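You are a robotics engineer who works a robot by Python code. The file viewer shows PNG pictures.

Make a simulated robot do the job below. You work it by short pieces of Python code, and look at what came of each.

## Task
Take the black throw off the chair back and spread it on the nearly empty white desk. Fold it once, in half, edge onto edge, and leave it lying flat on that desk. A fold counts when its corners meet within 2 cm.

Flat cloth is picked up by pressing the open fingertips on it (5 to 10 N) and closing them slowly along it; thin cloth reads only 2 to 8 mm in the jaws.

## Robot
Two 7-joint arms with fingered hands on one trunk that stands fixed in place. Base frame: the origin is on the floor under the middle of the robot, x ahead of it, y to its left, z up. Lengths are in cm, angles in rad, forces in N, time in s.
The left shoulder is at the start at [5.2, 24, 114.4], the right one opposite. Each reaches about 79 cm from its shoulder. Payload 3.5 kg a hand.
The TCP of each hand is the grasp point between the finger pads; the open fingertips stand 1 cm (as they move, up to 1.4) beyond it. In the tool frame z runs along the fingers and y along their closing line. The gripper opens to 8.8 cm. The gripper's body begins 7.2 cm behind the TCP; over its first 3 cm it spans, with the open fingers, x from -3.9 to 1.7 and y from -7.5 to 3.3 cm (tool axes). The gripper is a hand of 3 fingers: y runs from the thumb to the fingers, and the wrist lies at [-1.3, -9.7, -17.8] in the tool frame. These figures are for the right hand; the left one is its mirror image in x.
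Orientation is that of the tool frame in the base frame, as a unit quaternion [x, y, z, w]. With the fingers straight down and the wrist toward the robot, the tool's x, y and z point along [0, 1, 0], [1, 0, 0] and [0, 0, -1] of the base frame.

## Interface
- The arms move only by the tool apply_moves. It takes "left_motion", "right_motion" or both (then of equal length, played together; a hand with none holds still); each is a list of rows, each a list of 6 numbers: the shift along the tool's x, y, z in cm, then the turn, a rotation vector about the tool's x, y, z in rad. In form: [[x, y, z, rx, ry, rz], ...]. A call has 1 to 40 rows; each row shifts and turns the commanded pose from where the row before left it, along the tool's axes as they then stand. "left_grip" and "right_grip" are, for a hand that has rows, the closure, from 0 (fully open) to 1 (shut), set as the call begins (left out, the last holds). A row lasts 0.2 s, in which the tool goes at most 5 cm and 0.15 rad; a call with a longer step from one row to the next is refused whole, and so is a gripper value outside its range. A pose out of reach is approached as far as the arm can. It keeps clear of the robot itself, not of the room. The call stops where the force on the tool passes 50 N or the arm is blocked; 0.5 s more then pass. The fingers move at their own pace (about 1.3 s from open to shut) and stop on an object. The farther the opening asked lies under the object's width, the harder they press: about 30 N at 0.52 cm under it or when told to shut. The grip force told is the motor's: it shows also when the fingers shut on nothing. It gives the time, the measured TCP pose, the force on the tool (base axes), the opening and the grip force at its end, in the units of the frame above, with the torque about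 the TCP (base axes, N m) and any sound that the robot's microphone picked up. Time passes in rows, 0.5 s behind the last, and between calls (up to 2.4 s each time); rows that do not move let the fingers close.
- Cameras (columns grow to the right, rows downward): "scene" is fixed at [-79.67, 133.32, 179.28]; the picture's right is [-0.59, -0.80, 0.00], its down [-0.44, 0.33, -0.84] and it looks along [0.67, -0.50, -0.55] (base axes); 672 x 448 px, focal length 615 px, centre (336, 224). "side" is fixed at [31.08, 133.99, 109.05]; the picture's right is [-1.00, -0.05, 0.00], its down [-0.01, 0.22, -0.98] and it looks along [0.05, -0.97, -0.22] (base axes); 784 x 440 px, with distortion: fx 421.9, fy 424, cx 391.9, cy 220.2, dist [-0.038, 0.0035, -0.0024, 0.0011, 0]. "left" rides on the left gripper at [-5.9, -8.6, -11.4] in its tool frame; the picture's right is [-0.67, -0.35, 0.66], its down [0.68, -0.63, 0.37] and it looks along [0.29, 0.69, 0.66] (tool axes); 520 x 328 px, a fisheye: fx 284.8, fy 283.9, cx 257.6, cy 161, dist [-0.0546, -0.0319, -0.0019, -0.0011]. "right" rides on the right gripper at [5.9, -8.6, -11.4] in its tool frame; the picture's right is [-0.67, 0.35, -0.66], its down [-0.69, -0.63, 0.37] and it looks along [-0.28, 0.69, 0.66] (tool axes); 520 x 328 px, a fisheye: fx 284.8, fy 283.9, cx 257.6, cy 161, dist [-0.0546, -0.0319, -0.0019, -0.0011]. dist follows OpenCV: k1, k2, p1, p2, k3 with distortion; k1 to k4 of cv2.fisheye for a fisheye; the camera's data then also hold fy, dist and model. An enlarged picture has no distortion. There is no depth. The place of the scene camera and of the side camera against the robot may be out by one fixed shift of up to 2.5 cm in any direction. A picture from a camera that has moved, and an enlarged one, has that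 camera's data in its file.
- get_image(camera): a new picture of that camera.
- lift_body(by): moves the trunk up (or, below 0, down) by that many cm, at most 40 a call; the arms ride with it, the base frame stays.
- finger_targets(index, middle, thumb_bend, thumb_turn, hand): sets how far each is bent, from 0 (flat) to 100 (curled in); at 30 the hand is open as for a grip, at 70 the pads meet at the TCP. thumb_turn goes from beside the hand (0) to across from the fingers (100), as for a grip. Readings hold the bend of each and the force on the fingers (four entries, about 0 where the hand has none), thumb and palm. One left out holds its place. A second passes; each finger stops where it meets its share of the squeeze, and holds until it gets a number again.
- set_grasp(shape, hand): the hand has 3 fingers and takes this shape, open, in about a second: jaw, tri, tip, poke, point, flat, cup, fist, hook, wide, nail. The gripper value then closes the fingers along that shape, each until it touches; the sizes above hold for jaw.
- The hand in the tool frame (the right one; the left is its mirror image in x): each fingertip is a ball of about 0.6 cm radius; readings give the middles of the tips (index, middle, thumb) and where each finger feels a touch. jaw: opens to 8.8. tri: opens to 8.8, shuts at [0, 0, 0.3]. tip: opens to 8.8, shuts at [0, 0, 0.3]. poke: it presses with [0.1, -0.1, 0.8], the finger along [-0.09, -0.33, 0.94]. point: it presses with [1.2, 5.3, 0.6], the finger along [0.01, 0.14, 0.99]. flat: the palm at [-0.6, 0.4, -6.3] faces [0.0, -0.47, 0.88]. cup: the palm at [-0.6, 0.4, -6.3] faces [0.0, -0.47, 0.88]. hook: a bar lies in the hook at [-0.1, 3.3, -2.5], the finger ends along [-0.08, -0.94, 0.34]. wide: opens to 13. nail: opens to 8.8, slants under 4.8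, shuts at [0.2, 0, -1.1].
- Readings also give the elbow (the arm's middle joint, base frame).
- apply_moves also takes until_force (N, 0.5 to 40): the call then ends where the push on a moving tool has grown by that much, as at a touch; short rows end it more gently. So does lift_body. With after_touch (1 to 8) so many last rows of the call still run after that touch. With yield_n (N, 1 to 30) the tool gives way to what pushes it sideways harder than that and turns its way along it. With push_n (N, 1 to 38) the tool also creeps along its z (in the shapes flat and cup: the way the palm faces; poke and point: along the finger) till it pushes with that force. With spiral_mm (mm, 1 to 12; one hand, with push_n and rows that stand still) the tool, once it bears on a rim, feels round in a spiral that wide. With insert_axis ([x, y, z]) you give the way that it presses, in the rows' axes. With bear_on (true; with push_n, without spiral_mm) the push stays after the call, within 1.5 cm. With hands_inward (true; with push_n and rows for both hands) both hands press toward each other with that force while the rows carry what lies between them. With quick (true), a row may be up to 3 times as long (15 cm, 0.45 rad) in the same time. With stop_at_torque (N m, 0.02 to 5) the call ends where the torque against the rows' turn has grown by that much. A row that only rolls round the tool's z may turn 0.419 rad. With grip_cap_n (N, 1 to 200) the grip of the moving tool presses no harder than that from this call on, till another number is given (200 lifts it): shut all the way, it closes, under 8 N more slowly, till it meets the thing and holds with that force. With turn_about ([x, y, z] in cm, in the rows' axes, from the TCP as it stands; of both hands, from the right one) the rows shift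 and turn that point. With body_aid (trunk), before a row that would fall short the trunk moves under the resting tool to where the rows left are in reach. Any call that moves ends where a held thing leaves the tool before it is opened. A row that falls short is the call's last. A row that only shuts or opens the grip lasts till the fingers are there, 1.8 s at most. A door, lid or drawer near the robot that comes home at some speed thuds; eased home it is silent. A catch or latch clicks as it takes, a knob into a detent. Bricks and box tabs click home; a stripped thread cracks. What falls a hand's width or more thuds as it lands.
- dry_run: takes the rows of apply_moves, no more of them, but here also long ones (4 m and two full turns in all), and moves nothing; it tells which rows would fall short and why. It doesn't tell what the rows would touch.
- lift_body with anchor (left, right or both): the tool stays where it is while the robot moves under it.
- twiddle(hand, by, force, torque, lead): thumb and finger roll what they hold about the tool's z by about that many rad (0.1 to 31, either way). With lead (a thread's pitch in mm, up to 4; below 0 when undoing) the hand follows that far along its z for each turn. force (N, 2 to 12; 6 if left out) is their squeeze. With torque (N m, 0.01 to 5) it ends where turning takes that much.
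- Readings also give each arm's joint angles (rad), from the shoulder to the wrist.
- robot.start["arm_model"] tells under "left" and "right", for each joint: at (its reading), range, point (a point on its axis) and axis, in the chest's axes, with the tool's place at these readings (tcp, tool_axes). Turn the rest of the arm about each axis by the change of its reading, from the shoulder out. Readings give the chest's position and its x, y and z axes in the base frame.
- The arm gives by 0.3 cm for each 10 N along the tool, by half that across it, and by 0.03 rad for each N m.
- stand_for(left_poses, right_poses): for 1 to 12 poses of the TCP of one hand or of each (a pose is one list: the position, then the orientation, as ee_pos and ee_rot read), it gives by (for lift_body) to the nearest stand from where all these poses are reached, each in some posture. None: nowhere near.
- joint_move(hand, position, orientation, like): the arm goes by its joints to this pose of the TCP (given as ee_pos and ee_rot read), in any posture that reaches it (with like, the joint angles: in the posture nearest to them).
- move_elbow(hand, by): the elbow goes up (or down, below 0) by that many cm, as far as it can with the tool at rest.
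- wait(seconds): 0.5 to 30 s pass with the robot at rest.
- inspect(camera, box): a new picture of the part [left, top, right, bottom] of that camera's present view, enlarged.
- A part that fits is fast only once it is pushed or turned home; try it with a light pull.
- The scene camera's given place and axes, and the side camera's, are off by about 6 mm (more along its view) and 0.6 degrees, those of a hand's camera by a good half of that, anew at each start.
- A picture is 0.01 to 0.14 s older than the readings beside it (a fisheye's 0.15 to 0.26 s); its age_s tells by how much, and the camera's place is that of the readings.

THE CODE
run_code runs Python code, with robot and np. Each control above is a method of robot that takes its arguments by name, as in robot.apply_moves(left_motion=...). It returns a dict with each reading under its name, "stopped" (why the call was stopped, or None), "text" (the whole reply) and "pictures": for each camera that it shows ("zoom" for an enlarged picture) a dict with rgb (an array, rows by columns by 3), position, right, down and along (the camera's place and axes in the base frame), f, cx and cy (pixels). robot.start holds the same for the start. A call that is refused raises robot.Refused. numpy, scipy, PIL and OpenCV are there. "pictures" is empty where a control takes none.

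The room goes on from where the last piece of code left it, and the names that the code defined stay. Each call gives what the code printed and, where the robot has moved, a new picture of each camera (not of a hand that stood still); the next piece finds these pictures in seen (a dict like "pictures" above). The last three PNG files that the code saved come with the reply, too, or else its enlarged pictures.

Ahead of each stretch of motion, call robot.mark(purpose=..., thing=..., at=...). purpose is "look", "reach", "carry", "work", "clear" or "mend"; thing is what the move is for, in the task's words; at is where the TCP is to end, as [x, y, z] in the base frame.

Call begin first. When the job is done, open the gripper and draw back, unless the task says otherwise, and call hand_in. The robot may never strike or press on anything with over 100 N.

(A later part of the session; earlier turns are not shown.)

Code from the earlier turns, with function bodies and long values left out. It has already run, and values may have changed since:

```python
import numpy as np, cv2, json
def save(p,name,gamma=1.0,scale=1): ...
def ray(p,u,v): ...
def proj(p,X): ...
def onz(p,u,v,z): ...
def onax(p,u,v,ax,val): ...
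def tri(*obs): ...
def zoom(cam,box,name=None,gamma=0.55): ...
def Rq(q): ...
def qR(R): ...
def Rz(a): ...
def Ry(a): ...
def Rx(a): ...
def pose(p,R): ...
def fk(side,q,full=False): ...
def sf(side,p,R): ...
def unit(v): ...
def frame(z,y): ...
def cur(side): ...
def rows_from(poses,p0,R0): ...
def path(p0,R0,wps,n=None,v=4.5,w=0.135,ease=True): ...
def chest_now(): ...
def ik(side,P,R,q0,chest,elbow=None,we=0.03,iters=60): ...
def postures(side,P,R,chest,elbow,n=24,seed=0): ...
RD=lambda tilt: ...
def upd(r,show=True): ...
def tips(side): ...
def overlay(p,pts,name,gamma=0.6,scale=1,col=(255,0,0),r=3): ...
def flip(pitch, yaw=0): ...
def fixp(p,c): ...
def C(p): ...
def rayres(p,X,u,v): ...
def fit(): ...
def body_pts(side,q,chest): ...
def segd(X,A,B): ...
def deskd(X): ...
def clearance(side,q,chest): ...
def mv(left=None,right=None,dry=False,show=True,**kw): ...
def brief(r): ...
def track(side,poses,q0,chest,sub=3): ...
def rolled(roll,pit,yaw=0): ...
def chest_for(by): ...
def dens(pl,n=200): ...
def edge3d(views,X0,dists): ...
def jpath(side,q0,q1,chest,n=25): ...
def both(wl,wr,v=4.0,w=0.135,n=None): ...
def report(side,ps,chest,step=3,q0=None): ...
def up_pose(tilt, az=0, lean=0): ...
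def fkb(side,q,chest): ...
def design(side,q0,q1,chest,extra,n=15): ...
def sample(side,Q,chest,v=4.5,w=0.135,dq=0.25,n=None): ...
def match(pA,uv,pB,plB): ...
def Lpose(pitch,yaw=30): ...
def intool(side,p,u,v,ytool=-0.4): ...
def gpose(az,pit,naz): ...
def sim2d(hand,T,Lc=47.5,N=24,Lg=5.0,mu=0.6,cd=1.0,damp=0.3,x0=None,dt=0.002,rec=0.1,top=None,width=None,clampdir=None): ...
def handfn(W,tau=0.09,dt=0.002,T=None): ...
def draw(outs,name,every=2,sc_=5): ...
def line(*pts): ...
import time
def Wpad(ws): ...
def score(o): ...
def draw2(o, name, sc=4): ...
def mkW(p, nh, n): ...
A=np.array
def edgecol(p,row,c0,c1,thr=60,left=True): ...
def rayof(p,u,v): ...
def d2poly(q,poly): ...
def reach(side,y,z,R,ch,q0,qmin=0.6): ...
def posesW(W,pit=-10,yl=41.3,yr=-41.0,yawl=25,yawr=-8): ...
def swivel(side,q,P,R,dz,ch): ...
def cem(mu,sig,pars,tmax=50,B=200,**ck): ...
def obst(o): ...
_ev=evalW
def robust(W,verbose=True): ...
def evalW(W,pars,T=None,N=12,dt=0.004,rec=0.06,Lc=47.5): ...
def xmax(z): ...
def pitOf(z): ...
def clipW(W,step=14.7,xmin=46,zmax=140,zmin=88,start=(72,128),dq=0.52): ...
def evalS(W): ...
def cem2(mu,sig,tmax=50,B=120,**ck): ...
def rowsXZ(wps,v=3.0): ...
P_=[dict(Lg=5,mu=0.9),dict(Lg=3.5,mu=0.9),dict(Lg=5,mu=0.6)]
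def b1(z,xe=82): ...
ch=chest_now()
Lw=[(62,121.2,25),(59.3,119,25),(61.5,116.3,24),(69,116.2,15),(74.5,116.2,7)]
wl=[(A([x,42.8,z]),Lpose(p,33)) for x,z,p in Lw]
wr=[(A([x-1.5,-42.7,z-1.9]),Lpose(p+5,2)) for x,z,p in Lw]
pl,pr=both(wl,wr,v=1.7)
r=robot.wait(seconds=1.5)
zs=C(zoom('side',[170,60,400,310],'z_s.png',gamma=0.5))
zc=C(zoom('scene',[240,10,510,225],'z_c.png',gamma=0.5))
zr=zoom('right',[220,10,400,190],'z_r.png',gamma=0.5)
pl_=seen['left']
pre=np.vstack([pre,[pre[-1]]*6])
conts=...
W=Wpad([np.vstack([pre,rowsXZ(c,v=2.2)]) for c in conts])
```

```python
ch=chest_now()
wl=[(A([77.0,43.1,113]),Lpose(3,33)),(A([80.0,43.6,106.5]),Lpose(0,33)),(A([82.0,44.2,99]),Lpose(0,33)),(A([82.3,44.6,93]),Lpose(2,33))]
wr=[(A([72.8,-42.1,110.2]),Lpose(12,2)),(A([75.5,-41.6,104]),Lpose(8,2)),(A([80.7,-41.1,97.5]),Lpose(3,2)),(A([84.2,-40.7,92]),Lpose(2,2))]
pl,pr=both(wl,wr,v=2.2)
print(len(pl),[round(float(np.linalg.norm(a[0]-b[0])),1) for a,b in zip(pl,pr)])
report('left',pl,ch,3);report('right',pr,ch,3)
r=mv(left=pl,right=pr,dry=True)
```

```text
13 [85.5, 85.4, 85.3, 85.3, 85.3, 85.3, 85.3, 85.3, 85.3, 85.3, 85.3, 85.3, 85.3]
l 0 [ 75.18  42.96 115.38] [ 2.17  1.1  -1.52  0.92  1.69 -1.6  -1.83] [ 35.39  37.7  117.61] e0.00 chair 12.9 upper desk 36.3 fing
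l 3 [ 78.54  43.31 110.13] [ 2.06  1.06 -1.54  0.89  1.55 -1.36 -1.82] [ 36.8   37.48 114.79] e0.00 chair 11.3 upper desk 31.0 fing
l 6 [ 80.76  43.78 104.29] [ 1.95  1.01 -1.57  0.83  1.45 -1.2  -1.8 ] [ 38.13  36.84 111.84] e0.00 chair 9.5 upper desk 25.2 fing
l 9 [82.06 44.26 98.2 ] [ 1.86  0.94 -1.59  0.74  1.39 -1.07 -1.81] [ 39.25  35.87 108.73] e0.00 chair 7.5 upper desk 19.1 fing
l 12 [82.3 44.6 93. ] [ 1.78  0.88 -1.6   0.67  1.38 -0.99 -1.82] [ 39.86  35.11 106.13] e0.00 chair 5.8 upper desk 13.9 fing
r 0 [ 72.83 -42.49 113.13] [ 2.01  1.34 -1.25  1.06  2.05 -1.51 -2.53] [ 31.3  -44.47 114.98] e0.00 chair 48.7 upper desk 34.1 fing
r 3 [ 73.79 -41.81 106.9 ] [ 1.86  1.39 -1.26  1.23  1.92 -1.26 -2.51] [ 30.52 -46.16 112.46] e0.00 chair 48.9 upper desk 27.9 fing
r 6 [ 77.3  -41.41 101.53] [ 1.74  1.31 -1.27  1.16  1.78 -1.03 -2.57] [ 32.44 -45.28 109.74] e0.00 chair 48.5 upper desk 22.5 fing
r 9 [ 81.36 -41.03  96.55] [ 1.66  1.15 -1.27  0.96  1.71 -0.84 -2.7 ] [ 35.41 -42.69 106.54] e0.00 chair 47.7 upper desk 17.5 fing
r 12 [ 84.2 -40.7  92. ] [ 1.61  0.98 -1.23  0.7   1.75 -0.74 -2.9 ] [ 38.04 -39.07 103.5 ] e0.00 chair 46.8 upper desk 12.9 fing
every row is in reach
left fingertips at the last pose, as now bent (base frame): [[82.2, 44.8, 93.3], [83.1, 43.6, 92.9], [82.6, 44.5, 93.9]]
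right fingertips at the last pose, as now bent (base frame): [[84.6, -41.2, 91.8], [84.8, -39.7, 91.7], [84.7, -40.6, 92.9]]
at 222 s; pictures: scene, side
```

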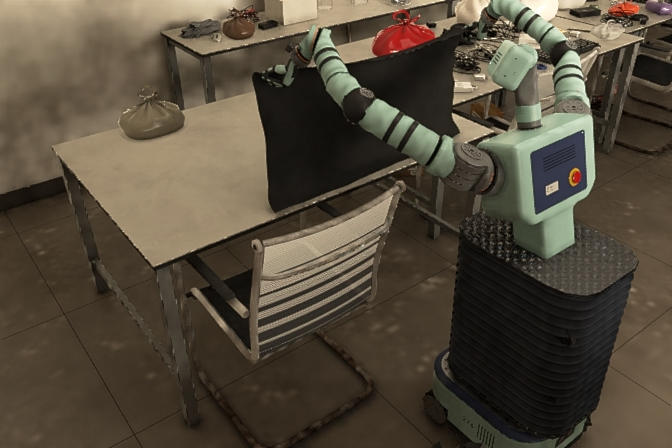

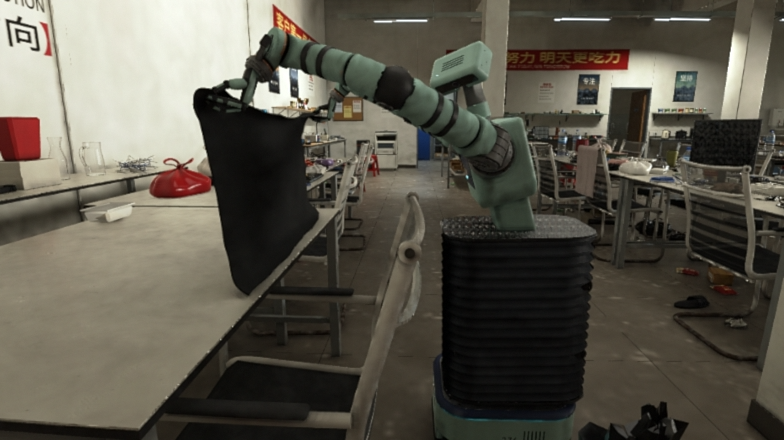

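```python
wr=[(A([72.8,-42.1,110.2]),Lpose(12,1)),(A([75.5,-41.6,104]),Lpose(8,-1)),(A([80.7,-41.1,97.5]),Lpose(3,-4)),(A([84.2,-40.7,92]),Lpose(2,-6))]
pl,pr=both(wl,wr,v=2.2)
report('right',pr,ch,30)
robot.mark(purpose='work',thing='black throw: fold it in half',at=[84.2,-40.7,92])
r=mv(left=pl,right=pr)
zs=C(zoom('side',[120,150,370,310],'z_s.png',gamma=0.5))
zc=C(zoom('scene',[220,60,490,230],'z_c.png',gamma=0.5))
```

```text
r 0 [ 72.83 -42.49 113.13] [ 2.01  1.34 -1.25  1.06  2.05 -1.51 -2.53] [ 31.3  -44.46 115.  ] e0.00 chair 48.7 upper desk 34.1 fing
r 12 [ 84.2 -40.7  92. ] [ 1.65  0.97 -1.33  0.75  1.54 -0.75 -2.54] [ 38.34 -38.58 104.16] e0.00 chair 46.7 upper desk 12.9 fing
t 225.1 stopped None
left [82.43, 44.56, 93.11] [0.627, -0.348, 0.328, -0.616] F [1.4, -2.1, 0.0] w 0.0 gf 29.9 ff [0.1, 0.0, 0.0, 0.0, 0.1, 0.0] 
    q [1.785, 0.911, -1.588, 0.724, 1.354, -1.019, -1.791] elbow [39.32, 35.89, 106.22]
right [84.43, -40.73, 91.99] [-0.48, 0.533, -0.52, 0.465] F [-1.3, 1.2, 0.1] w 0.0 gf 30.4 ff [0.0, 0.0, 0.0, 0.0, 0.0, 0.0] 
    q [1.627, 0.983, -1.267, 0.778, 1.487, -0.768, -2.517] elbow [37.96, -38.63, 103.71]
{"left joints allow a turn about the tool's z of": [0.349, -2.967], "right joints allow a turn about the tool's z of": [1.047, -2.269]}
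chest [6.04, -0.05, 103.83] [-12.5, 33.0]
at 225 s; pictures: scene, right, left, side, z_s.png, z_c.png
```

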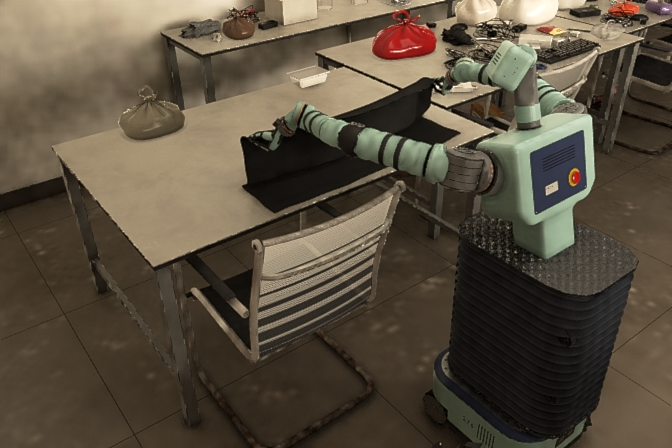

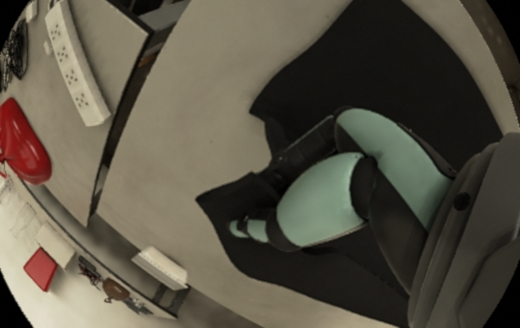

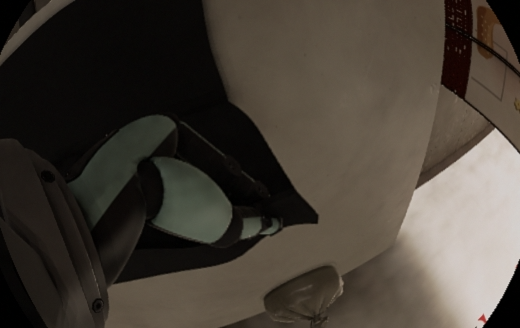

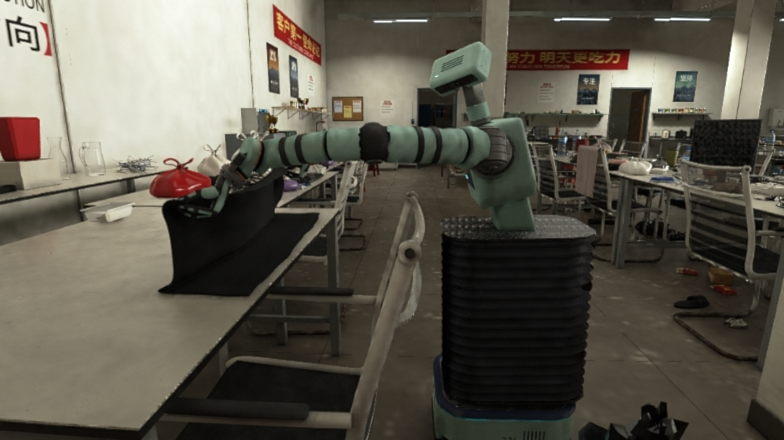

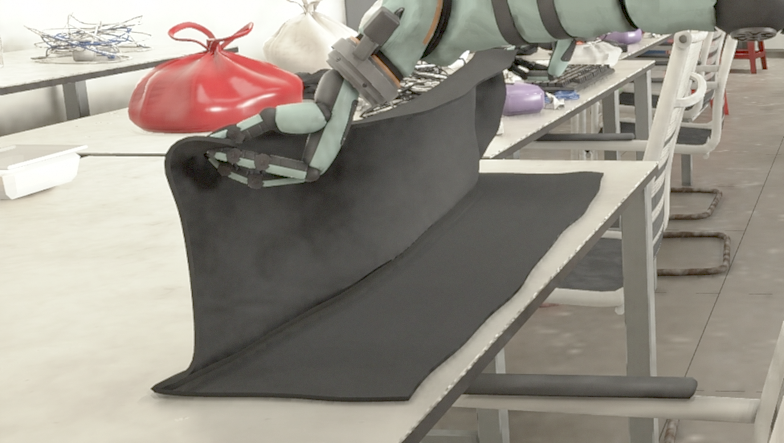

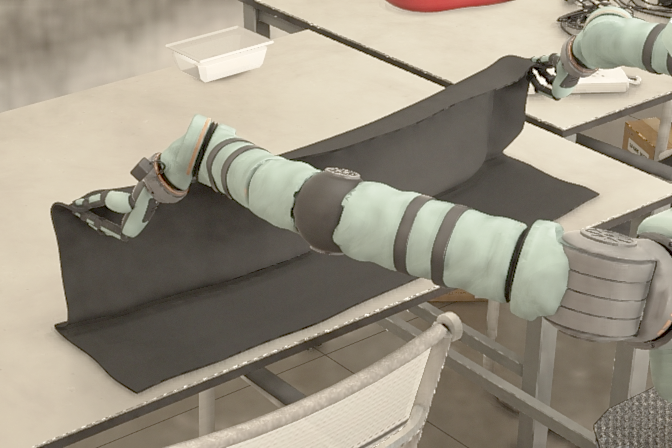

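```python
pr_=seen['right'];pl_=seen['left']
FRp=tri((zs,409,398),(zc,137,391));HL=tri((zs,152,389),(zc,55,327))
RRp=tri((zs,602,174),(zc,598,194));HR=tri((pr_,249,113),(zc,503,153))
print('FR',FRp,'\nheelL',HL,'\nRR',RRp,onz(zc,598,194,73.1),'\nheelR',HR,onz(pr_,249,113,73.3))
print(np.linalg.norm(FRp[0]-HL[0]),np.linalg.norm(onz(zc,598,194,73.1)-onz(pr_,249,113,73.3)))
print('crease',[onz(zc,u,v,73.4).round(1).tolist() for u,v in [(100,316),(160,298),(230,277),(300,254),(445,192),(480,168)]])
z1=C(zoom('side',[150,260,210,305],'z_s.png',gamma=0.4))
zr=zoom('right',[180,60,340,220],'z_r.png',gamma=0.4)
zl=zoom('left',[160,50,330,230],'z_l.png',gamma=0.4)
```

```text
FR (array([67.01, 47.02, 73.46]), [0.09, 0.09]) 
heelL (array([88.46, 47.08, 73.61]), [0.11, 0.11]) 
RR (array([ 71.8, -44.3,  73.6]), [0.21, 0.21]) [ 72.88 -45.44  73.1 ] 
heelR (array([ 92.65, -42.83,  74.29]), [0.05, 0.05]) [ 93.44 -42.71  73.3 ]
21.450608382980644 20.741817878825756
crease [[87.4, 40.4, 73.4], [86.6, 30.7, 73.4], [85.7, 19.0, 73.4], [85.3, 6.4, 73.4], [88.3, -25.8, 73.4], [91.8, -36.9, 73.4]]
at 227 s; pictures: z_s.png, z_r.png, z_l.png
```

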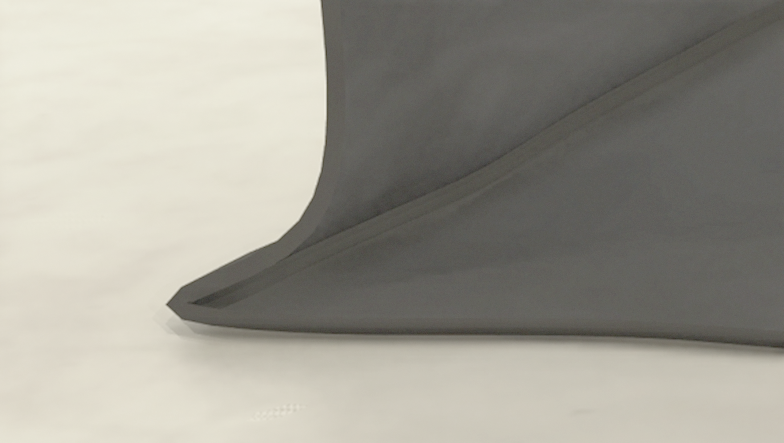

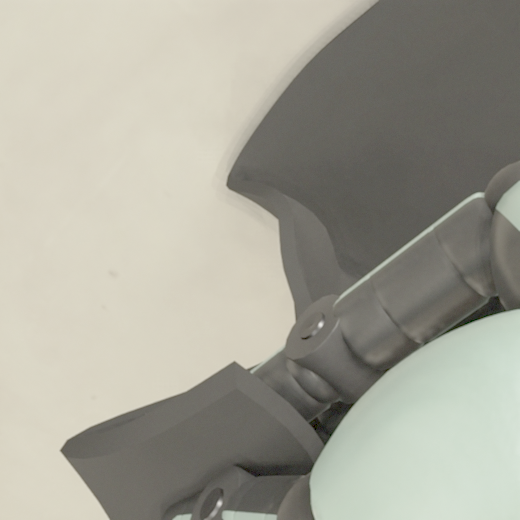

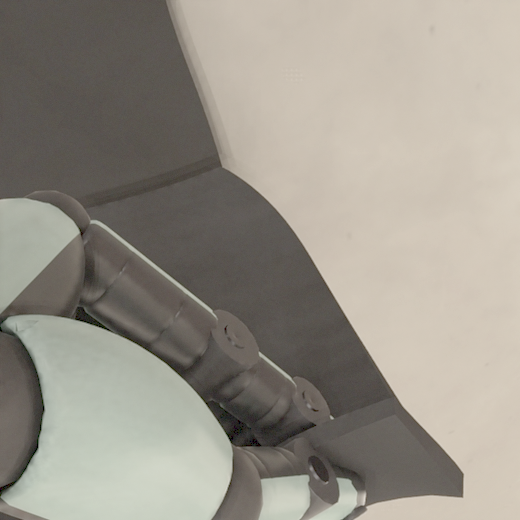

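```python
def simq(W,Lg,mu=0.9,N=14,h=3.57,x0=None,clamp=None,extra=0.8,damp=0.6,dt=0.0008,rec=0.2,cd=0.0,tau=0.09):
    # W (B,rows,2): node 0 = held edge. torque ~ sin(angle)
    B=len(W);T=W.shape[1]*0.2+extra
    hf=handfn(W,T=T,dt=0.002,tau=tau)
    Lg=np.broadcast_to(Lg,(B,))[:,None,None];mu=np.broadcast_to(mu,(B,))[:,None]
    kb=981*Lg**3/h**4
    if x0 is None:
        X=np.zeros((B,N+1,2));X[:]=W[:,:1];X[:,:,1]-=np.arange(N+1)*h
    else: X=np.array(np.broadcast_to(x0,(B,N+1,2)))
    V=np.zeros_like(X);m=np.ones(N+1);m[[0,-1]]=0.5;m=m[None,:,None]
    out=[];ns=int(T/dt);ks=4e5;fl=np.full(N+1,72.85);fl[:6]+=0.6
    for s in range(ns):
        E=X[:,1:]-X[:,:-1];l=np.sqrt((E*E).sum(2,keepdims=True));t=E/l
        dv=((V[:,1:]-V[:,:-1])*t).sum(2,keepdims=True)
        f=(ks*(l-h)+150*dv)*t
        F=np.zeros_like(X);F[:,:-1]+=f;F[:,1:]-=f
        D=(X[:,2:]-2*X[:,1:-1]+X[:,:-2]+0.004*(V[:,2:]-2*V[:,1:-1]+V[:,:-2]))*kb
        F[:,2:]-=D;F[:,1:-1]+=2*D;F[:,:-2]-=D
        V+=dt*(F/m-damp*V);V[:,:,1]-=dt*981
        # floor
        pen=fl-(X[:,:,1]+dt*V[:,:,1]);on=(pen>0)&(X[:,:,0]>65)&(X[:,:,1]>71.5)
        jn=np.where(on,np.minimum(pen/dt,np.maximum(-V[:,:,1],0)+5),0)
        V[:,:,1]+=jn
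        V[:,:,0]-=np.clip(V[:,:,0],-mu*jn,mu*jn)
        tt=s*dt;k=int(tt/0.002);a=tt/0.002-k
        Ph=hf(k*0.002+1e-9)*(1-a)+hf(min((k+1)*0.002,T-0.002)+1e-9)*a
        V[:,0]=(Ph-X[:,0])/dt if s>0 else 0
        X+=dt*V
        if s%int(round(rec/dt))==0: out.append(X.copy())
    out.append(X.copy())
    return np.array(out)
def crease(X):
    # index counted from the hem of the most forward node
    return X.shape[-2]-1-np.argmax(X[...,0],-1)
def init(xh,hand,N=14,h=3.57):
    # hem on the desk at xh, curve up to hand
    from scipy.optimize import brentq
    best=None
    def curve(a):
        t=np.linspace(0,1,400)[:,None]
        P0=A(hand,float);P3=A([xh,72.85]);P2=P3+A([a,a*0.35]);P1=P0+A([0,-25])
        c=(1-t)**3*P0+3*t*(1-t)**2*P1+3*t*t*(1-t)*P2+t**3*P3
        return c,np.r_[0,np.cumsum(np.linalg.norm(np.diff(c,axis=0),axis=1))]
    a=brentq(lambda a:curve(a)[1][-1]-N*h,0,40)
    c,s=curve(a);ss=np.arange(N+1)*h
    return np.c_[np.interp(ss,s,c[:,0]),np.interp(ss,s,c[:,1])]
# executed path for the middle strip; top edge is ~4 above/behind in the model to stand for the 50 cm length
ex=rowsXZ([(74.3,119.5),(75.6,116),(78.4,109.5),(82,102.5),(84,97),(84,97)][:-1],v=2.2);ex=np.vstack([[ex[0]]*4,ex])
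Lgs=A([3,3.5,4,4.5,5,5.5])
t0=time.time()
o=simq(np.repeat(ex[None],6,0),Lgs,x0=init(68.3,ex[0]));print(time.time()-t0)
print(crease(o[-1]),o[-1,:,-1,0].round(1),o[-1,:,:,0].max(1).round(1))
ex2=np.vstack([ex,rowsXZ([(84,97),(84,90)],v=2)[1:]])
o=simq(np.repeat(ex2[None],6,0),Lgs,x0=init(68.3,ex[0]))
print(crease(o[-1]),o[-1,:,-1,0].round(1),o[-1,:,:,0].max(1).round(1))
draw2(o[:,[1,2,3,4]],'s1.png')
```

```text
1.0727002620697021
[6 7 7 7 7 8] [69.  68.9 68.7 68.6 68.5 68.4] [90.5 93.6 93.4 93.3 93.2 93.5]
[6 7 7 8 8 8] [69.  68.8 68.7 68.6 68.5 68.4] [90.5 93.8 93.7 97.  96.9 96.8]
at 227 s; pictures: s1.png
```

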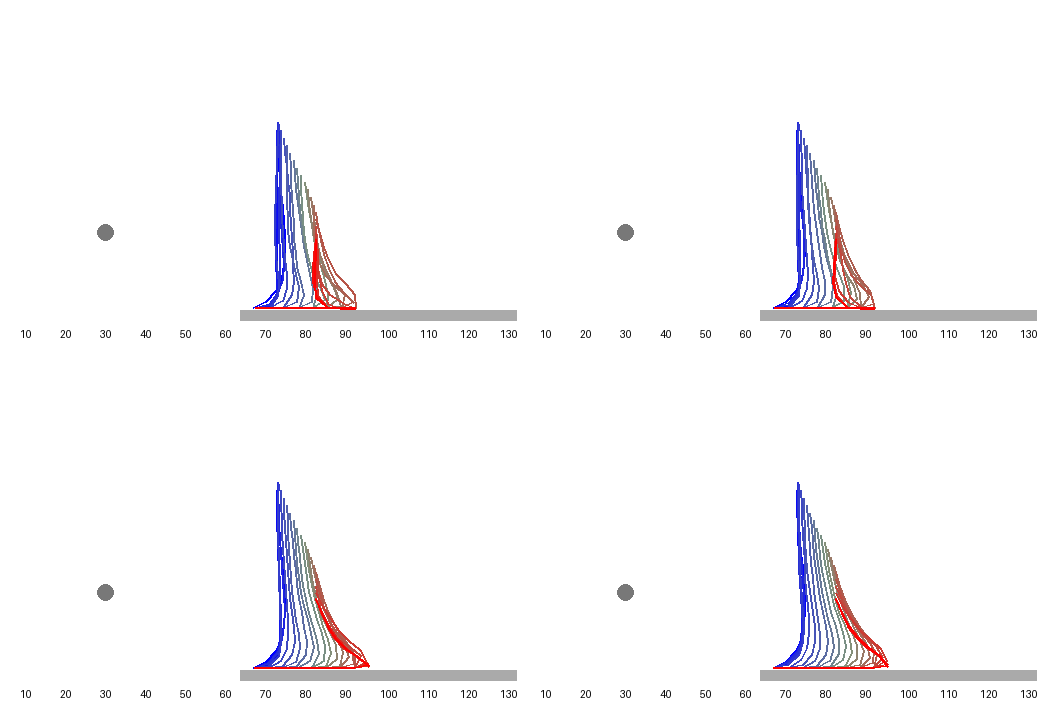

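```python
print('left edge',[onax(z1,u,v,1,46.9).round(1).tolist() for u,v in [(167,305),(230,265),(285,238),(318,190),(328,120),(325,10)]],[onax(zs,u,v,1,46).round(1).tolist() for u,v in [(188,260),(180,215),(167,175),(168,150),(185,139)]])
# mean strip: executed path (mean of both pinches), +2.5 in z for the 50 cm length, dx unknown
exm=A([(73.6,115.2),(74.9,111.6),(77.8,105.2),(81.4,98.2),(83.3,92.5)])
fix=A([(83.3,92.5),(84.5,98),(85.3,103),(85.7,99),(85.5,94),(83,89),(76,80.5),(71.5,76)])
Wl=[];LG=[];lab=[]
for Lg in [2.3,2.7,3.1,3.5]:
    for dx in [-2,-1,0,1,2]:
        a=rowsXZ(exm,2.2);b=rowsXZ(fix,2.0)
        Wl.append(np.vstack([[a[0]]*4,a,[a[-1]]*3,b])+A([dx,3.0]));LG.append(Lg);lab.append((Lg,dx))
W=A(Wl);n1=4+len(a)+3
o=simq(W,A(LG),x0=A([init(69,w[0]) for w in W]))
for i,l in enumerate(lab): print(l,'before',crease(o[n1,i]),'during',[int(crease(o[k,i])) for k in range(n1+2,len(o),2)],'hem',o[-1,i,-1,0].round(1))
draw2(o[n1:,[6,7,11,12]],'s1.png')
```

```text
left edge [[88.8, 46.9, 73.6], [87.1, 46.9, 74.7], [85.7, 46.9, 75.3], [84.8, 46.9, 76.5], [84.3, 46.9, 78.3], [84.1, 46.9, 80.9]] [[84.8, 46.0, 84.5], [85.0, 46.0, 88.2], [85.7, 46.0, 91.5], [85.4, 46.0, 93.5], [83.9, 46.0, 94.4]]
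(2.3, -2) before 8 during [11, 14, 14, 14, 14, 9, 9, 9, 9, 9, 9, 8, 8] hem 69.5
(2.3, -1) before 8 during [12, 14, 14, 14, 14, 10, 9, 9, 9, 9, 9, 9, 9] hem 69.7
(2.3, 0) before 9 during [14, 14, 14, 14, 8, 7, 7, 7, 7, 7, 7, 7, 7] hem 69.8
(2.3, 1) before 9 during [14, 14, 12, 14, 7, 8, 8, 8, 8, 8, 8, 8, 8] hem 70.0
(2.3, 2) before 5 during [5, 5, 6, 6, 7, 7, 7, 7, 7, 7, 7, 7, 7] hem 70.3
(2.7, -2) before 8 during [10, 14, 14, 14, 14, 9, 9, 9, 9, 9, 9, 8, 8] hem 69.6
(2.7, -1) before 9 during [11, 14, 14, 8, 7, 8, 8, 8, 8, 8, 8, 8, 8] hem 69.8
(2.7, 0) before 5 during [5, 5, 6, 6, 7, 7, 7, 7, 7, 7, 7, 7, 7] hem 69.7
(2.7, 1) before 5 during [5, 5, 6, 6, 7, 7, 7, 7, 7, 7, 7, 7, 7] hem 69.9
(2.7, 2) before 6 during [6, 6, 5, 7, 6, 6, 6, 6, 6, 6, 6, 6, 6] hem 70.1
(3.1, -2) before 5 during [5, 5, 6, 5, 6, 7, 7, 7, 7, 7, 7, 7, 7] hem 68.6
(3.1, -1) before 5 during [5, 5, 6, 6, 7, 7, 7, 7, 7, 7, 7, 7, 7] hem 69.5
(3.1, 0) before 6 during [6, 6, 5, 7, 6, 6, 6, 6, 6, 6, 6, 6, 6] hem 69.7
(3.1, 1) before 6 during [6, 6, 5, 7, 6, 6, 6, 6, 6, 6, 6, 6, 6] hem 69.7
(3.1, 2) before 6 during [6, 6, 5, 7, 6, 6, 6, 6, 6, 6, 6, 6, 6] hem 69.9
(3.5, -2) before 6 during [6, 6, 5, 6, 7, 7, 7, 7, 7, 7, 7, 7, 7] hem 68.6
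(3.5, -1) before 6 during [6, 6, 5, 6, 7, 7, 7, 7, 7, 7, 7, 7, 7] hem 69.4
(3.5, 0) before 7 during [7, 6, 6, 6, 7, 7, 7, 7, 7, 7, 7, 7, 7] hem 69.6
(3.5, 1) before 7 during [7, 6, 7, 6, 7, 8, 7, 7, 7, 7, 7, 7, 7] hem 69.7
(3.5, 2) before 7 during [7, 6, 6, 7, 7, 7, 7, 7, 7, 7, 7, 7, 7] hem 69.8
at 227 s; pictures: s1.png
```

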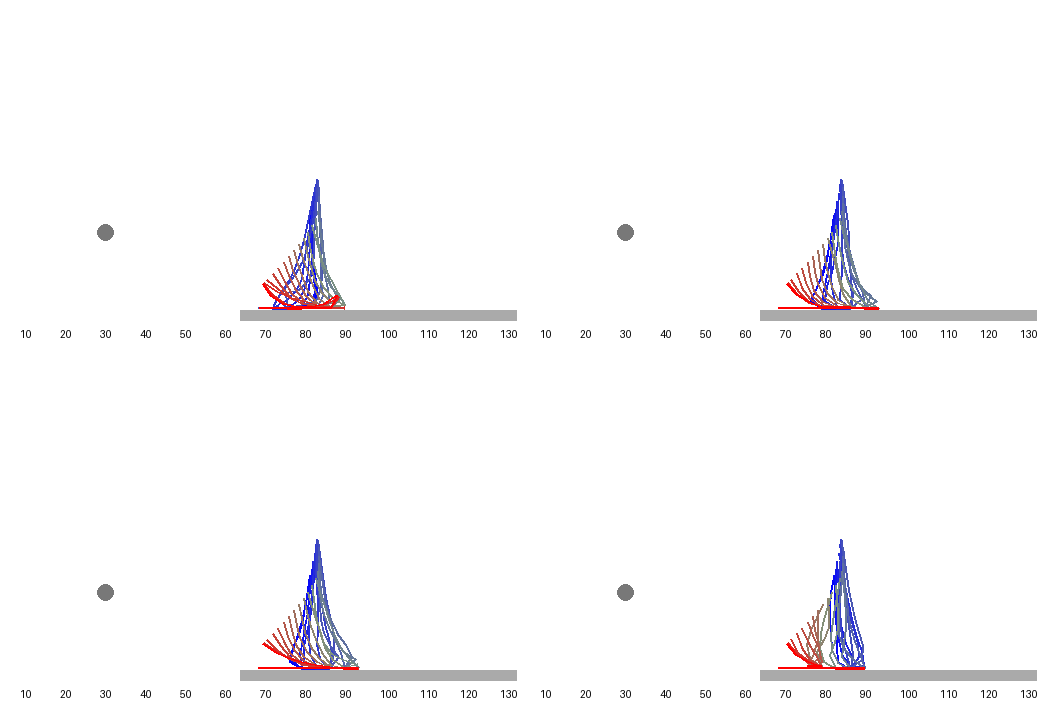

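```python
cases=[(2.7,2),(2.7,3),(3.1,0),(3.1,1),(3.1,2),(3.3,-1),(3.5,-2)]
a=rowsXZ(exm,2.2);a=np.vstack([[a[0]]*4,a,[a[-1]]*3])
W=A([a+A([dx,3.0]) for Lg,dx in cases]);LG=A([c[0] for c in cases])
o=simq(W,LG,x0=A([init(69,w[0]) for w in W]),extra=2);X6=o[-1];print(crease(X6),X6[:,:,0].max(1).round(1),(X6[:,:,0].max(1)-X6[:,0,0]).round(1))
def trial(paths):
    Wp=Wpad(paths);nP=len(paths)
    W=A([w+A([dx,3.0]) for w in Wp for Lg,dx in cases])
    o=simq(W,np.tile(LG,nP),x0=np.tile(X6,(nP,1,1)),extra=1.2)
    return o.reshape(len(o),nP,len(cases),15,2)
paths=[];labs=[]
for xt in [84.5,86,87.5,89]:
    for zt in [99,103,108]:
        for v in [1.0,3.0]:
            up=rowsXZ([(83.3,92.5),(xt-1,zt-3),(xt,zt)],2.0);dn=rowsXZ([(xt,zt),(xt,90)],v)
            paths.append(np.vstack([up,[up[-1]]*6,dn]));labs.append((xt,zt,v))
o=trial(paths)
for l,c in zip(labs,crease(o[-1])): print(l,c)
```

```text
[6 6 6 6 6 6 6] [91.5 91.6 91.1 91.1 91.3 90.9 90.8] [6.2 5.3 7.8 6.8 6.  8.6 9.5]
(84.5, 99, 1.0) [7 7 6 7 7 6 6]
(84.5, 99, 3.0) [6 6 6 6 6 6 6]
(84.5, 103, 1.0) [6 7 6 6 7 6 6]
(84.5, 103, 3.0) [7 7 7 7 7 7 7]
(84.5, 108, 1.0) [6 7 6 7 7 6 6]
(84.5, 108, 3.0) [6 7 6 6 7 6 6]
(86, 99, 1.0) [7 7 7 7 7 7 7]
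(86, 99, 3.0) [6 6 6 6 7 6 6]
(86, 103, 1.0) [7 7 7 7 7 7 7]
(86, 103, 3.0) [7 7 7 7 7 7 7]
(86, 108, 1.0) [7 7 7 7 7 7 7]
(86, 108, 3.0) [7 7 7 7 7 7 7]
(87.5, 99, 1.0) [7 7 7 7 8 7 7]
(87.5, 99, 3.0) [8 8 7 8 8 7 7]
(87.5, 103, 1.0) [7 7 7 7 8 7 7]
(87.5, 103, 3.0) [7 7 7 7 8 7 7]
(87.5, 108, 1.0) [7 7 7 7 7 7 7]
(87.5, 108, 3.0) [7 7 7 7 8 7 7]
(89, 99, 1.0) [8 8 8 8 8 7 7]
(89, 99, 3.0) [8 8 8 8 8 8 8]
(89, 103, 1.0) [8 8 8 8 8 8 7]
(89, 103, 3.0) [8 8 8 8 8 8 8]
(89, 108, 1.0) [8 8 7 8 8 7 7]
(89, 108, 3.0) [8 8 8 8 8 7 7]
at 227 s; pictures: none, as the robot has not moved
```

```python
ch=chest_now()
wl=[(A([83.8,44.5,98]),Lpose(-8,30)),(A([85.0,44.4,102.5]),Lpose(-16,28))]
wr=[(A([86.0,-40.7,97.5]),Lpose(-8,-8)),(A([87.2,-40.7,102]),Lpose(-17,-9))]
pl1,pr1=both(wl,wr,v=2.0)
pl2=line(pl1[-1],(A([85.0,44.4,94]),Lpose(-14,28)),8) if False else path(*pl1[-1],[(A([85.0,44.4,94]),Lpose(-14,28))],n=8,ease=False)
pr2=path(*pr1[-1],[(A([86.8,-40.7,93.5]),Lpose(-14,-9))],n=8,ease=False)
pl=pl1+[pl1[-1]]*4+pl2;pr=pr1+[pr1[-1]]*4+pr2
print(len(pl),[round(float(np.linalg.norm(a[0]-b[0])),1) for a,b in zip(pl,pr)])
report('left',pl,ch,3);report('right',pr,ch,3)
r=mv(left=pl,right=pr,dry=True)
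```

```text
19 [85.3, 85.3, 85.2, 85.2, 85.2, 85.2, 85.1, 85.1, 85.1, 85.1, 85.1, 85.1, 85.1, 85.1, 85.1, 85.1, 85.1, 85.1, 85.1]
l 0 [82.65 44.55 93.89] [ 1.78  0.89 -1.58  0.68  1.34 -0.97 -1.82] [ 39.79  35.28 106.27] e0.00 chair 5.9 upper desk 14.8 fing
l 3 [83.96 44.49 98.58] [ 1.82  0.95 -1.6   0.74  1.2  -0.84 -1.75] [ 39.18  36.31 107.68] e0.00 chair 6.8 upper desk 19.5 fing
l 6 [ 85.   44.4 102.5] [ 1.85  0.95 -1.59  0.72  1.1  -0.74 -1.71] [ 39.11  36.24 108.5 ] e0.00 chair 7.3 upper desk 23.2 fing
l 9 [ 85.   44.4 102.5] [ 1.85  0.95 -1.59  0.72  1.1  -0.74 -1.71] [ 39.11  36.24 108.5 ] e0.00 chair 7.3 upper desk 23.2 fing
l 12 [ 85.    44.4  100.38] [ 1.82  0.94 -1.6   0.72  1.06 -0.72 -1.67] [ 39.21  36.27 107.61] e0.00 chair 6.7 upper desk 21.1 fing
l 15 [85.   44.4  97.19] [ 1.77  0.92 -1.62  0.71  1.02 -0.69 -1.62] [ 39.42  36.09 106.17] e0.00 chair 5.8 upper desk 17.9 fing
l 18 [85.  44.4 94. ] [ 1.72  0.89 -1.63  0.68  0.98 -0.65 -1.59] [ 39.68  35.65 104.59] e0.00 chair 4.7 upper desk 14.8 fing
r 0 [ 84.67 -40.72  92.82] [ 1.64  0.96 -1.27  0.74  1.47 -0.75 -2.53] [ 38.49 -38.46 103.8 ] e0.00 chair 46.7 upper desk 13.7 fing
r 3 [ 86.09 -40.7   97.82] [ 1.68  0.96 -1.28  0.73  1.33 -0.64 -2.42] [ 38.69 -38.08 104.96] e0.00 chair 46.6 upper desk 18.8 fing
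r 6 [ 87.2 -40.7 102. ] [ 1.71  0.94 -1.28  0.69  1.17 -0.52 -2.33] [ 39.04 -37.37 105.62] e0.00 chair 46.5 upper desk 22.5 fing
r 9 [ 87.2 -40.7 102. ] [ 1.71  0.94 -1.28  0.69  1.17 -0.52 -2.33] [ 39.04 -37.37 105.62] e0.00 chair 46.5 upper desk 22.5 fing
r 12 [ 87.1  -40.7   99.88] [ 1.68  0.94 -1.29  0.7   1.13 -0.5  -2.29] [ 39.   -37.5  104.76] e0.00 chair 46.5 upper desk 20.4 fing
r 15 [ 86.95 -40.7   96.69] [ 1.64  0.92 -1.3   0.7   1.08 -0.47 -2.25] [ 39.   -37.49 103.42] e0.00 chair 46.5 upper desk 17.3 fing
r 18 [ 86.8 -40.7  93.5] [ 1.6   0.9  -1.31  0.68  1.05 -0.43 -2.23] [ 39.07 -37.2  102.02] e0.00 chair 46.3 upper desk 14.2 fing
every row is in reach
left fingertips at the last pose, as now bent (base frame): [[84.8, 44.7, 94.2], [85.7, 43.4, 94.0], [85.0, 44.3, 94.8]]
right fingertips at the last pose, as now bent (base frame): [[87.0, -41.2, 93.4], [87.4, -39.8, 93.5], [86.8, -40.6, 94.5]]
at 227 s; pictures: scene, side
```

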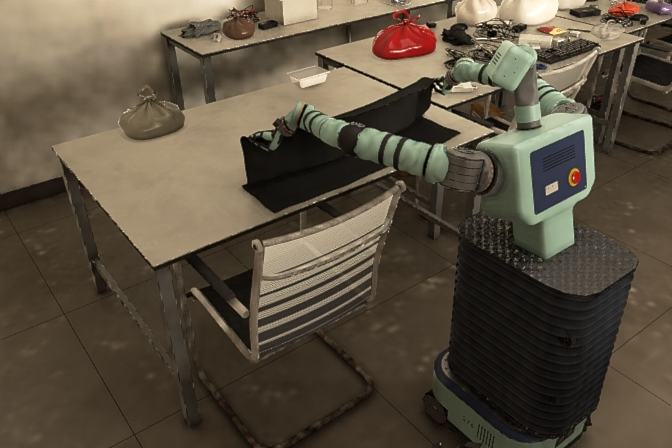

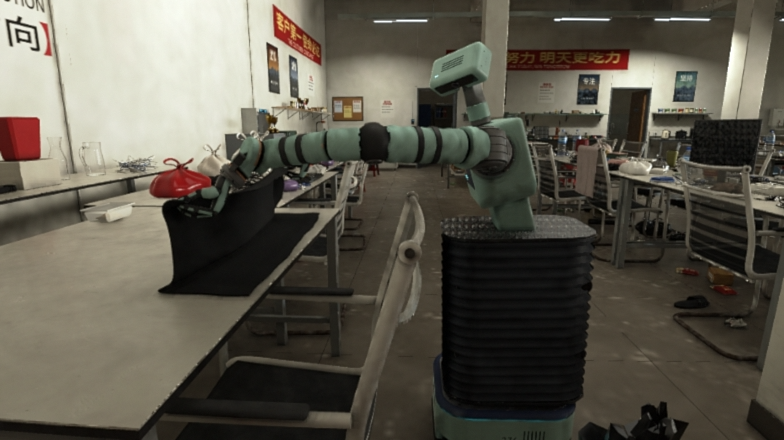

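```python
robot.mark(purpose='mend',thing='black throw: move the crease to the middle',at=[87.2,-40.7,102])
r=mv(left=pl1,right=pr1)
zs=C(zoom('side',[120,140,370,310],'z_s.png',gamma=0.5))
zc=C(zoom('scene',[220,40,490,230],'z_c.png',gamma=0.5))
```

```text
t 228.5 stopped None
left [85.11, 44.4, 102.45] [-0.55, 0.278, -0.443, 0.651] F [0.2, -0.7, -0.8] w 0.0 gf 30.3 ff [0.0, 0.0, 0.1, 0.0, 0.1, 0.0] 
    q [1.847, 0.969, -1.573, 0.757, 1.082, -0.771, -1.695] elbow [38.76, 36.82, 108.88]
right [87.28, -40.72, 102.0] [0.376, -0.465, 0.599, -0.533] F [-0.4, 1.8, -1.0] w 0.0 gf 29.3 ff [0.0, 0.0, 0.1, 0.0, 0.0, 0.0] 
    q [1.728, 0.955, -1.314, 0.705, 1.192, -0.513, -2.325] elbow [38.33, -37.61, 105.85]
{"left joints allow a turn about the tool's z of": [0.524, -1.92], "right joints allow a turn about the tool's z of": [0.524, -1.047]}
chest [6.18, 0.03, 103.78] [-12.5, 33.0]
at 229 s; pictures: scene, right, left, side, z_s.png, z_c.png
```

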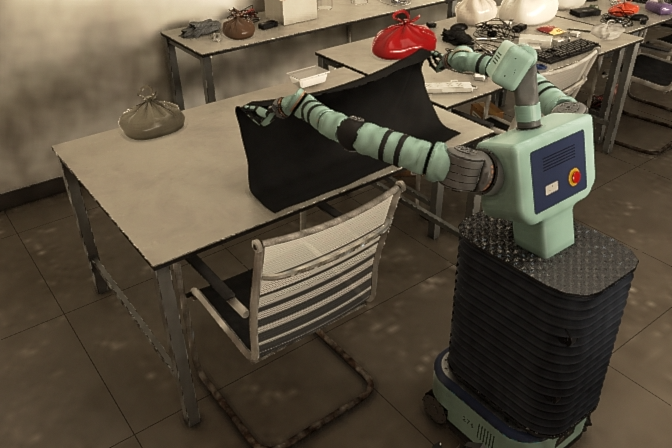

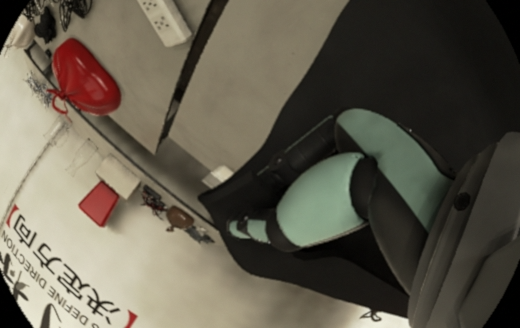

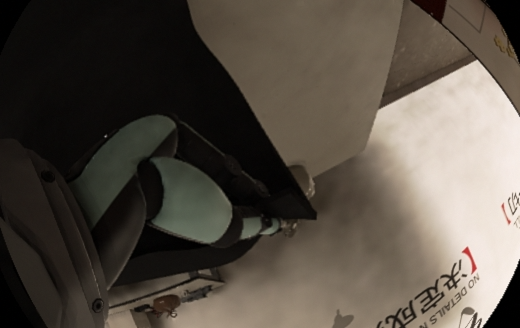

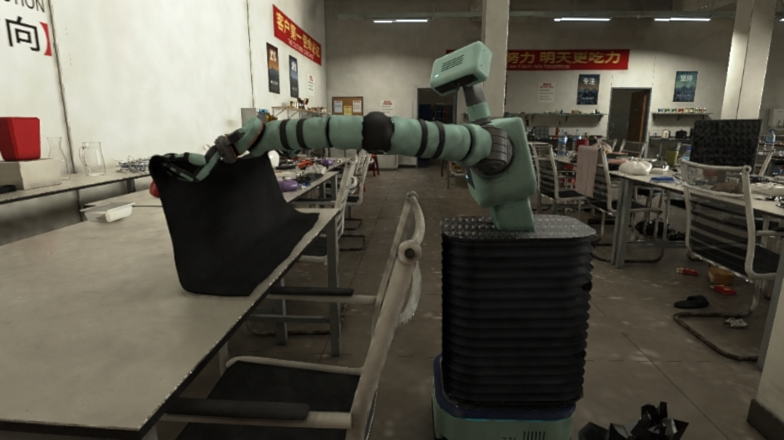

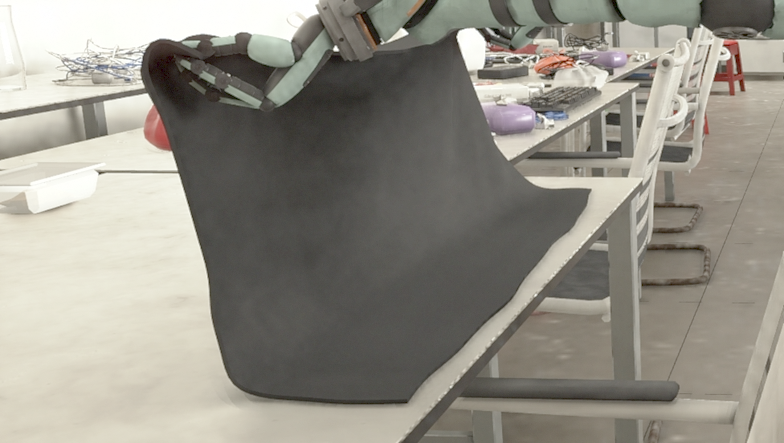

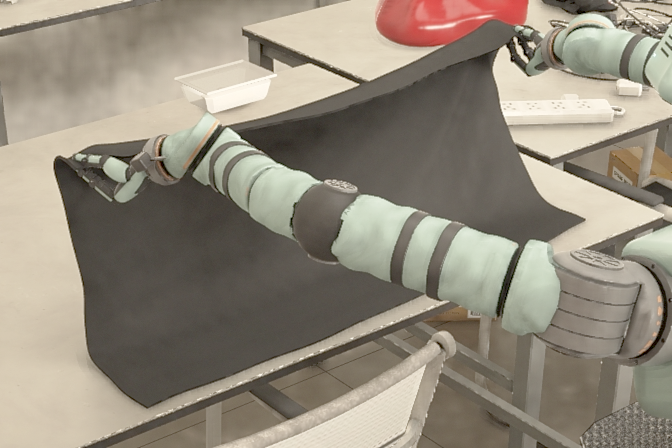

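```python
ch=chest_now()
PL,RL_=cur('left');PR,RR_=cur('right')
pl2=path(PL,RL_,[(A([85.1,44.4,98]),Lpose(-15,28)),(A([84.8,44.4,93.3]),Lpose(-12,28))],n=10,ease=False)
pr2=path(PR,RR_,[(A([87.3,-40.7,97]),Lpose(-15,-9)),(A([86.7,-40.7,92.0]),Lpose(-12,-9))],n=10,ease=False)
report('left',pl2,ch,20);report('right',pr2,ch,20)
robot.mark(purpose='mend',thing='black throw: move the crease to the middle',at=[86.7,-40.7,92])
r=mv(left=pl2,right=pr2)
zs=C(zoom('side',[120,150,370,310],'z_s.png',gamma=0.5))
zc=C(zoom('scene',[220,60,490,230],'z_c.png',gamma=0.5))
```

```text
l 0 [ 85.11  44.4  101.53] [ 1.83  0.95 -1.58  0.73  1.08 -0.75 -1.7 ] [ 39.28  36.39 107.96] e0.00 chair 6.9 upper desk 22.2 fing
l 9 [84.8 44.4 93.3] [ 1.72  0.9  -1.6   0.7   1.01 -0.69 -1.63] [ 39.69  36.   104.46] e0.00 chair 4.5 upper desk 14.2 fing
r 0 [ 87.29 -40.71 101.  ] [ 1.71  0.94 -1.32  0.69  1.18 -0.5  -2.31] [ 39.17 -37.33 105.44] e0.00 chair 46.4 upper desk 21.5 fing
r 9 [ 86.7 -40.7  92. ] [ 1.6   0.89 -1.35  0.67  1.11 -0.44 -2.26] [ 39.24 -37.03 101.82] e0.00 chair 46.2 upper desk 12.8 fing
t 232.0 stopped None
left [84.75, 44.42, 93.25] [-0.564, 0.298, -0.428, 0.64] F [-0.3, -0.7, -0.2] w 0.0 gf 30.1 ff [0.0, 0.0, 0.1, 0.0, 0.1, 0.1] 
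    q [1.735, 0.922, -1.641, 0.747, 1.004, -0.698, -1.578] elbow [39.02, 36.51, 105.01]
right [86.62, -40.72, 91.95] [0.4, -0.486, 0.582, -0.514] F [-0.3, 1.2, 0.6] w 0.0 gf 29.7 ff [0.1, 0.1, 0.1, 0.0, 0.0, 0.1] 
    q [1.588, 0.916, -1.325, 0.714, 1.077, -0.452, -2.225] elbow [38.44, -37.43, 102.1]
{"left joints allow a turn about the tool's z of": [0.524, -1.745], "right joints allow a turn about the tool's z of": [0.349, -0.873]}
chest [6.19, 0.02, 103.75] [-12.5, 33.0]
at 232 s; pictures: scene, right, left, side, z_s.png, z_c.png
```

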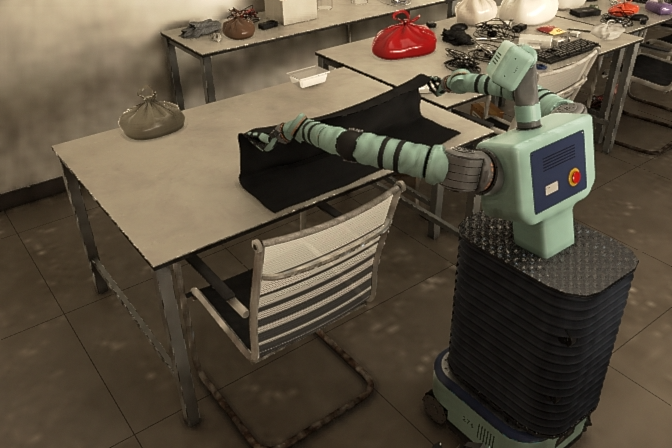

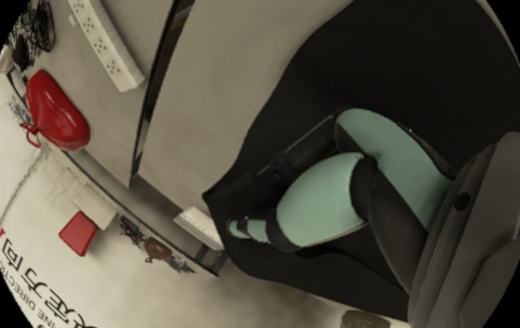

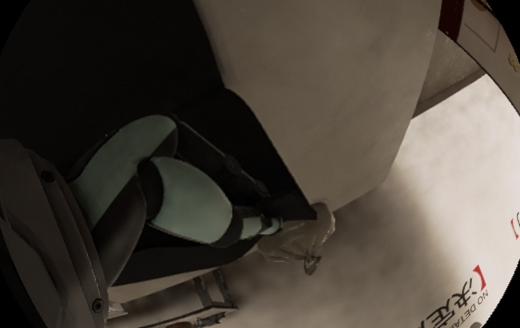

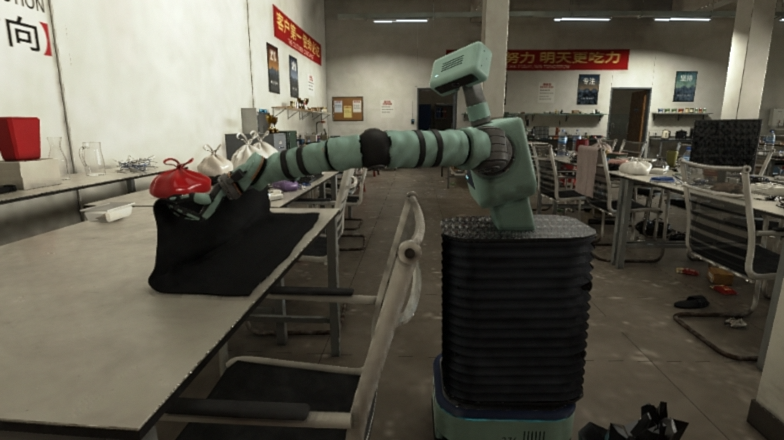

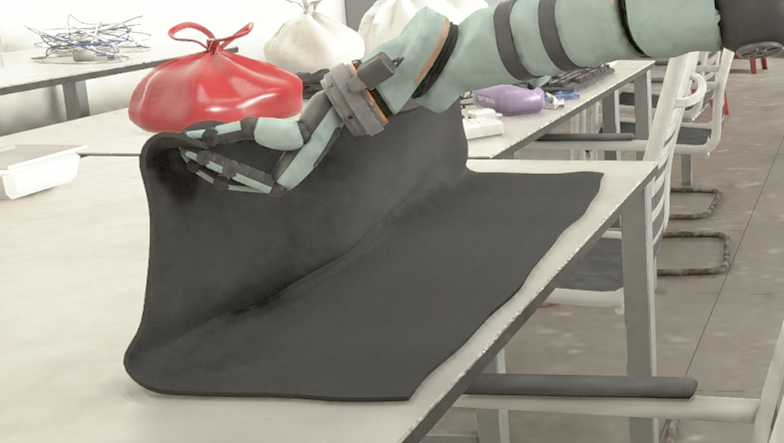

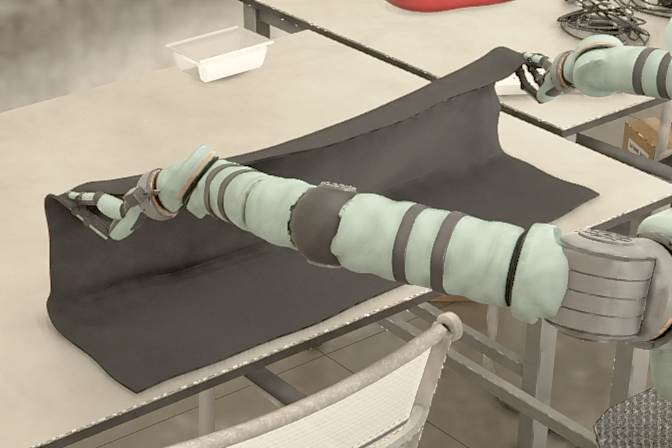

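```python
print('left edge',[onax(zs,u,v,1,47).round(1).tolist() for u,v in [(180,393),(150,389),(130,375),(124,360),(137,335),(147,290),(150,240)]])
print('crease c',[onz(zc,u,v,73.4).round(1).tolist() for u,v in [(110,290),(160,275),(200,264),(240,255),(285,240),(430,190),(470,170)]])
print('crease s',[onz(zs,u,v,73.4).round(1).tolist() for u,v in [(225,315),(265,303),(300,280),(345,255),(380,225),(420,195)]])
z1=C(zoom('side',[140,200,290,305],'z_s.png',gamma=0.35))
zr=zoom('right',[180,0,400,220],'z_r.png',gamma=0.35)
zl=zoom('left',[20,0,330,230],'z_l.png',gamma=0.35)
```

```text
left edge [[86.2, 47.0, 73.4], [88.7, 47.0, 73.7], [90.3, 47.0, 74.9], [90.6, 47.0, 76.2], [89.2, 47.0, 78.3], [87.9, 47.0, 82.2], [87.1, 47.0, 86.4]]
crease c [[93.2, 35.2, 73.4], [92.6, 26.9, 73.4], [91.9, 20.2, 73.4], [90.6, 13.7, 73.4], [90.4, 5.3, 73.4], [90.4, -24.4, 73.4], [92.3, -35.0, 73.4]]
crease s [[93.4, 27.3, 73.4], [91.4, 23.3, 73.4], [91.7, 15.1, 73.4], [91.3, 4.8, 73.4], [93.2, -9.7, 73.4], [94.8, -27.8, 73.4]]
at 233 s; pictures: z_s.png, z_r.png, z_l.png
```

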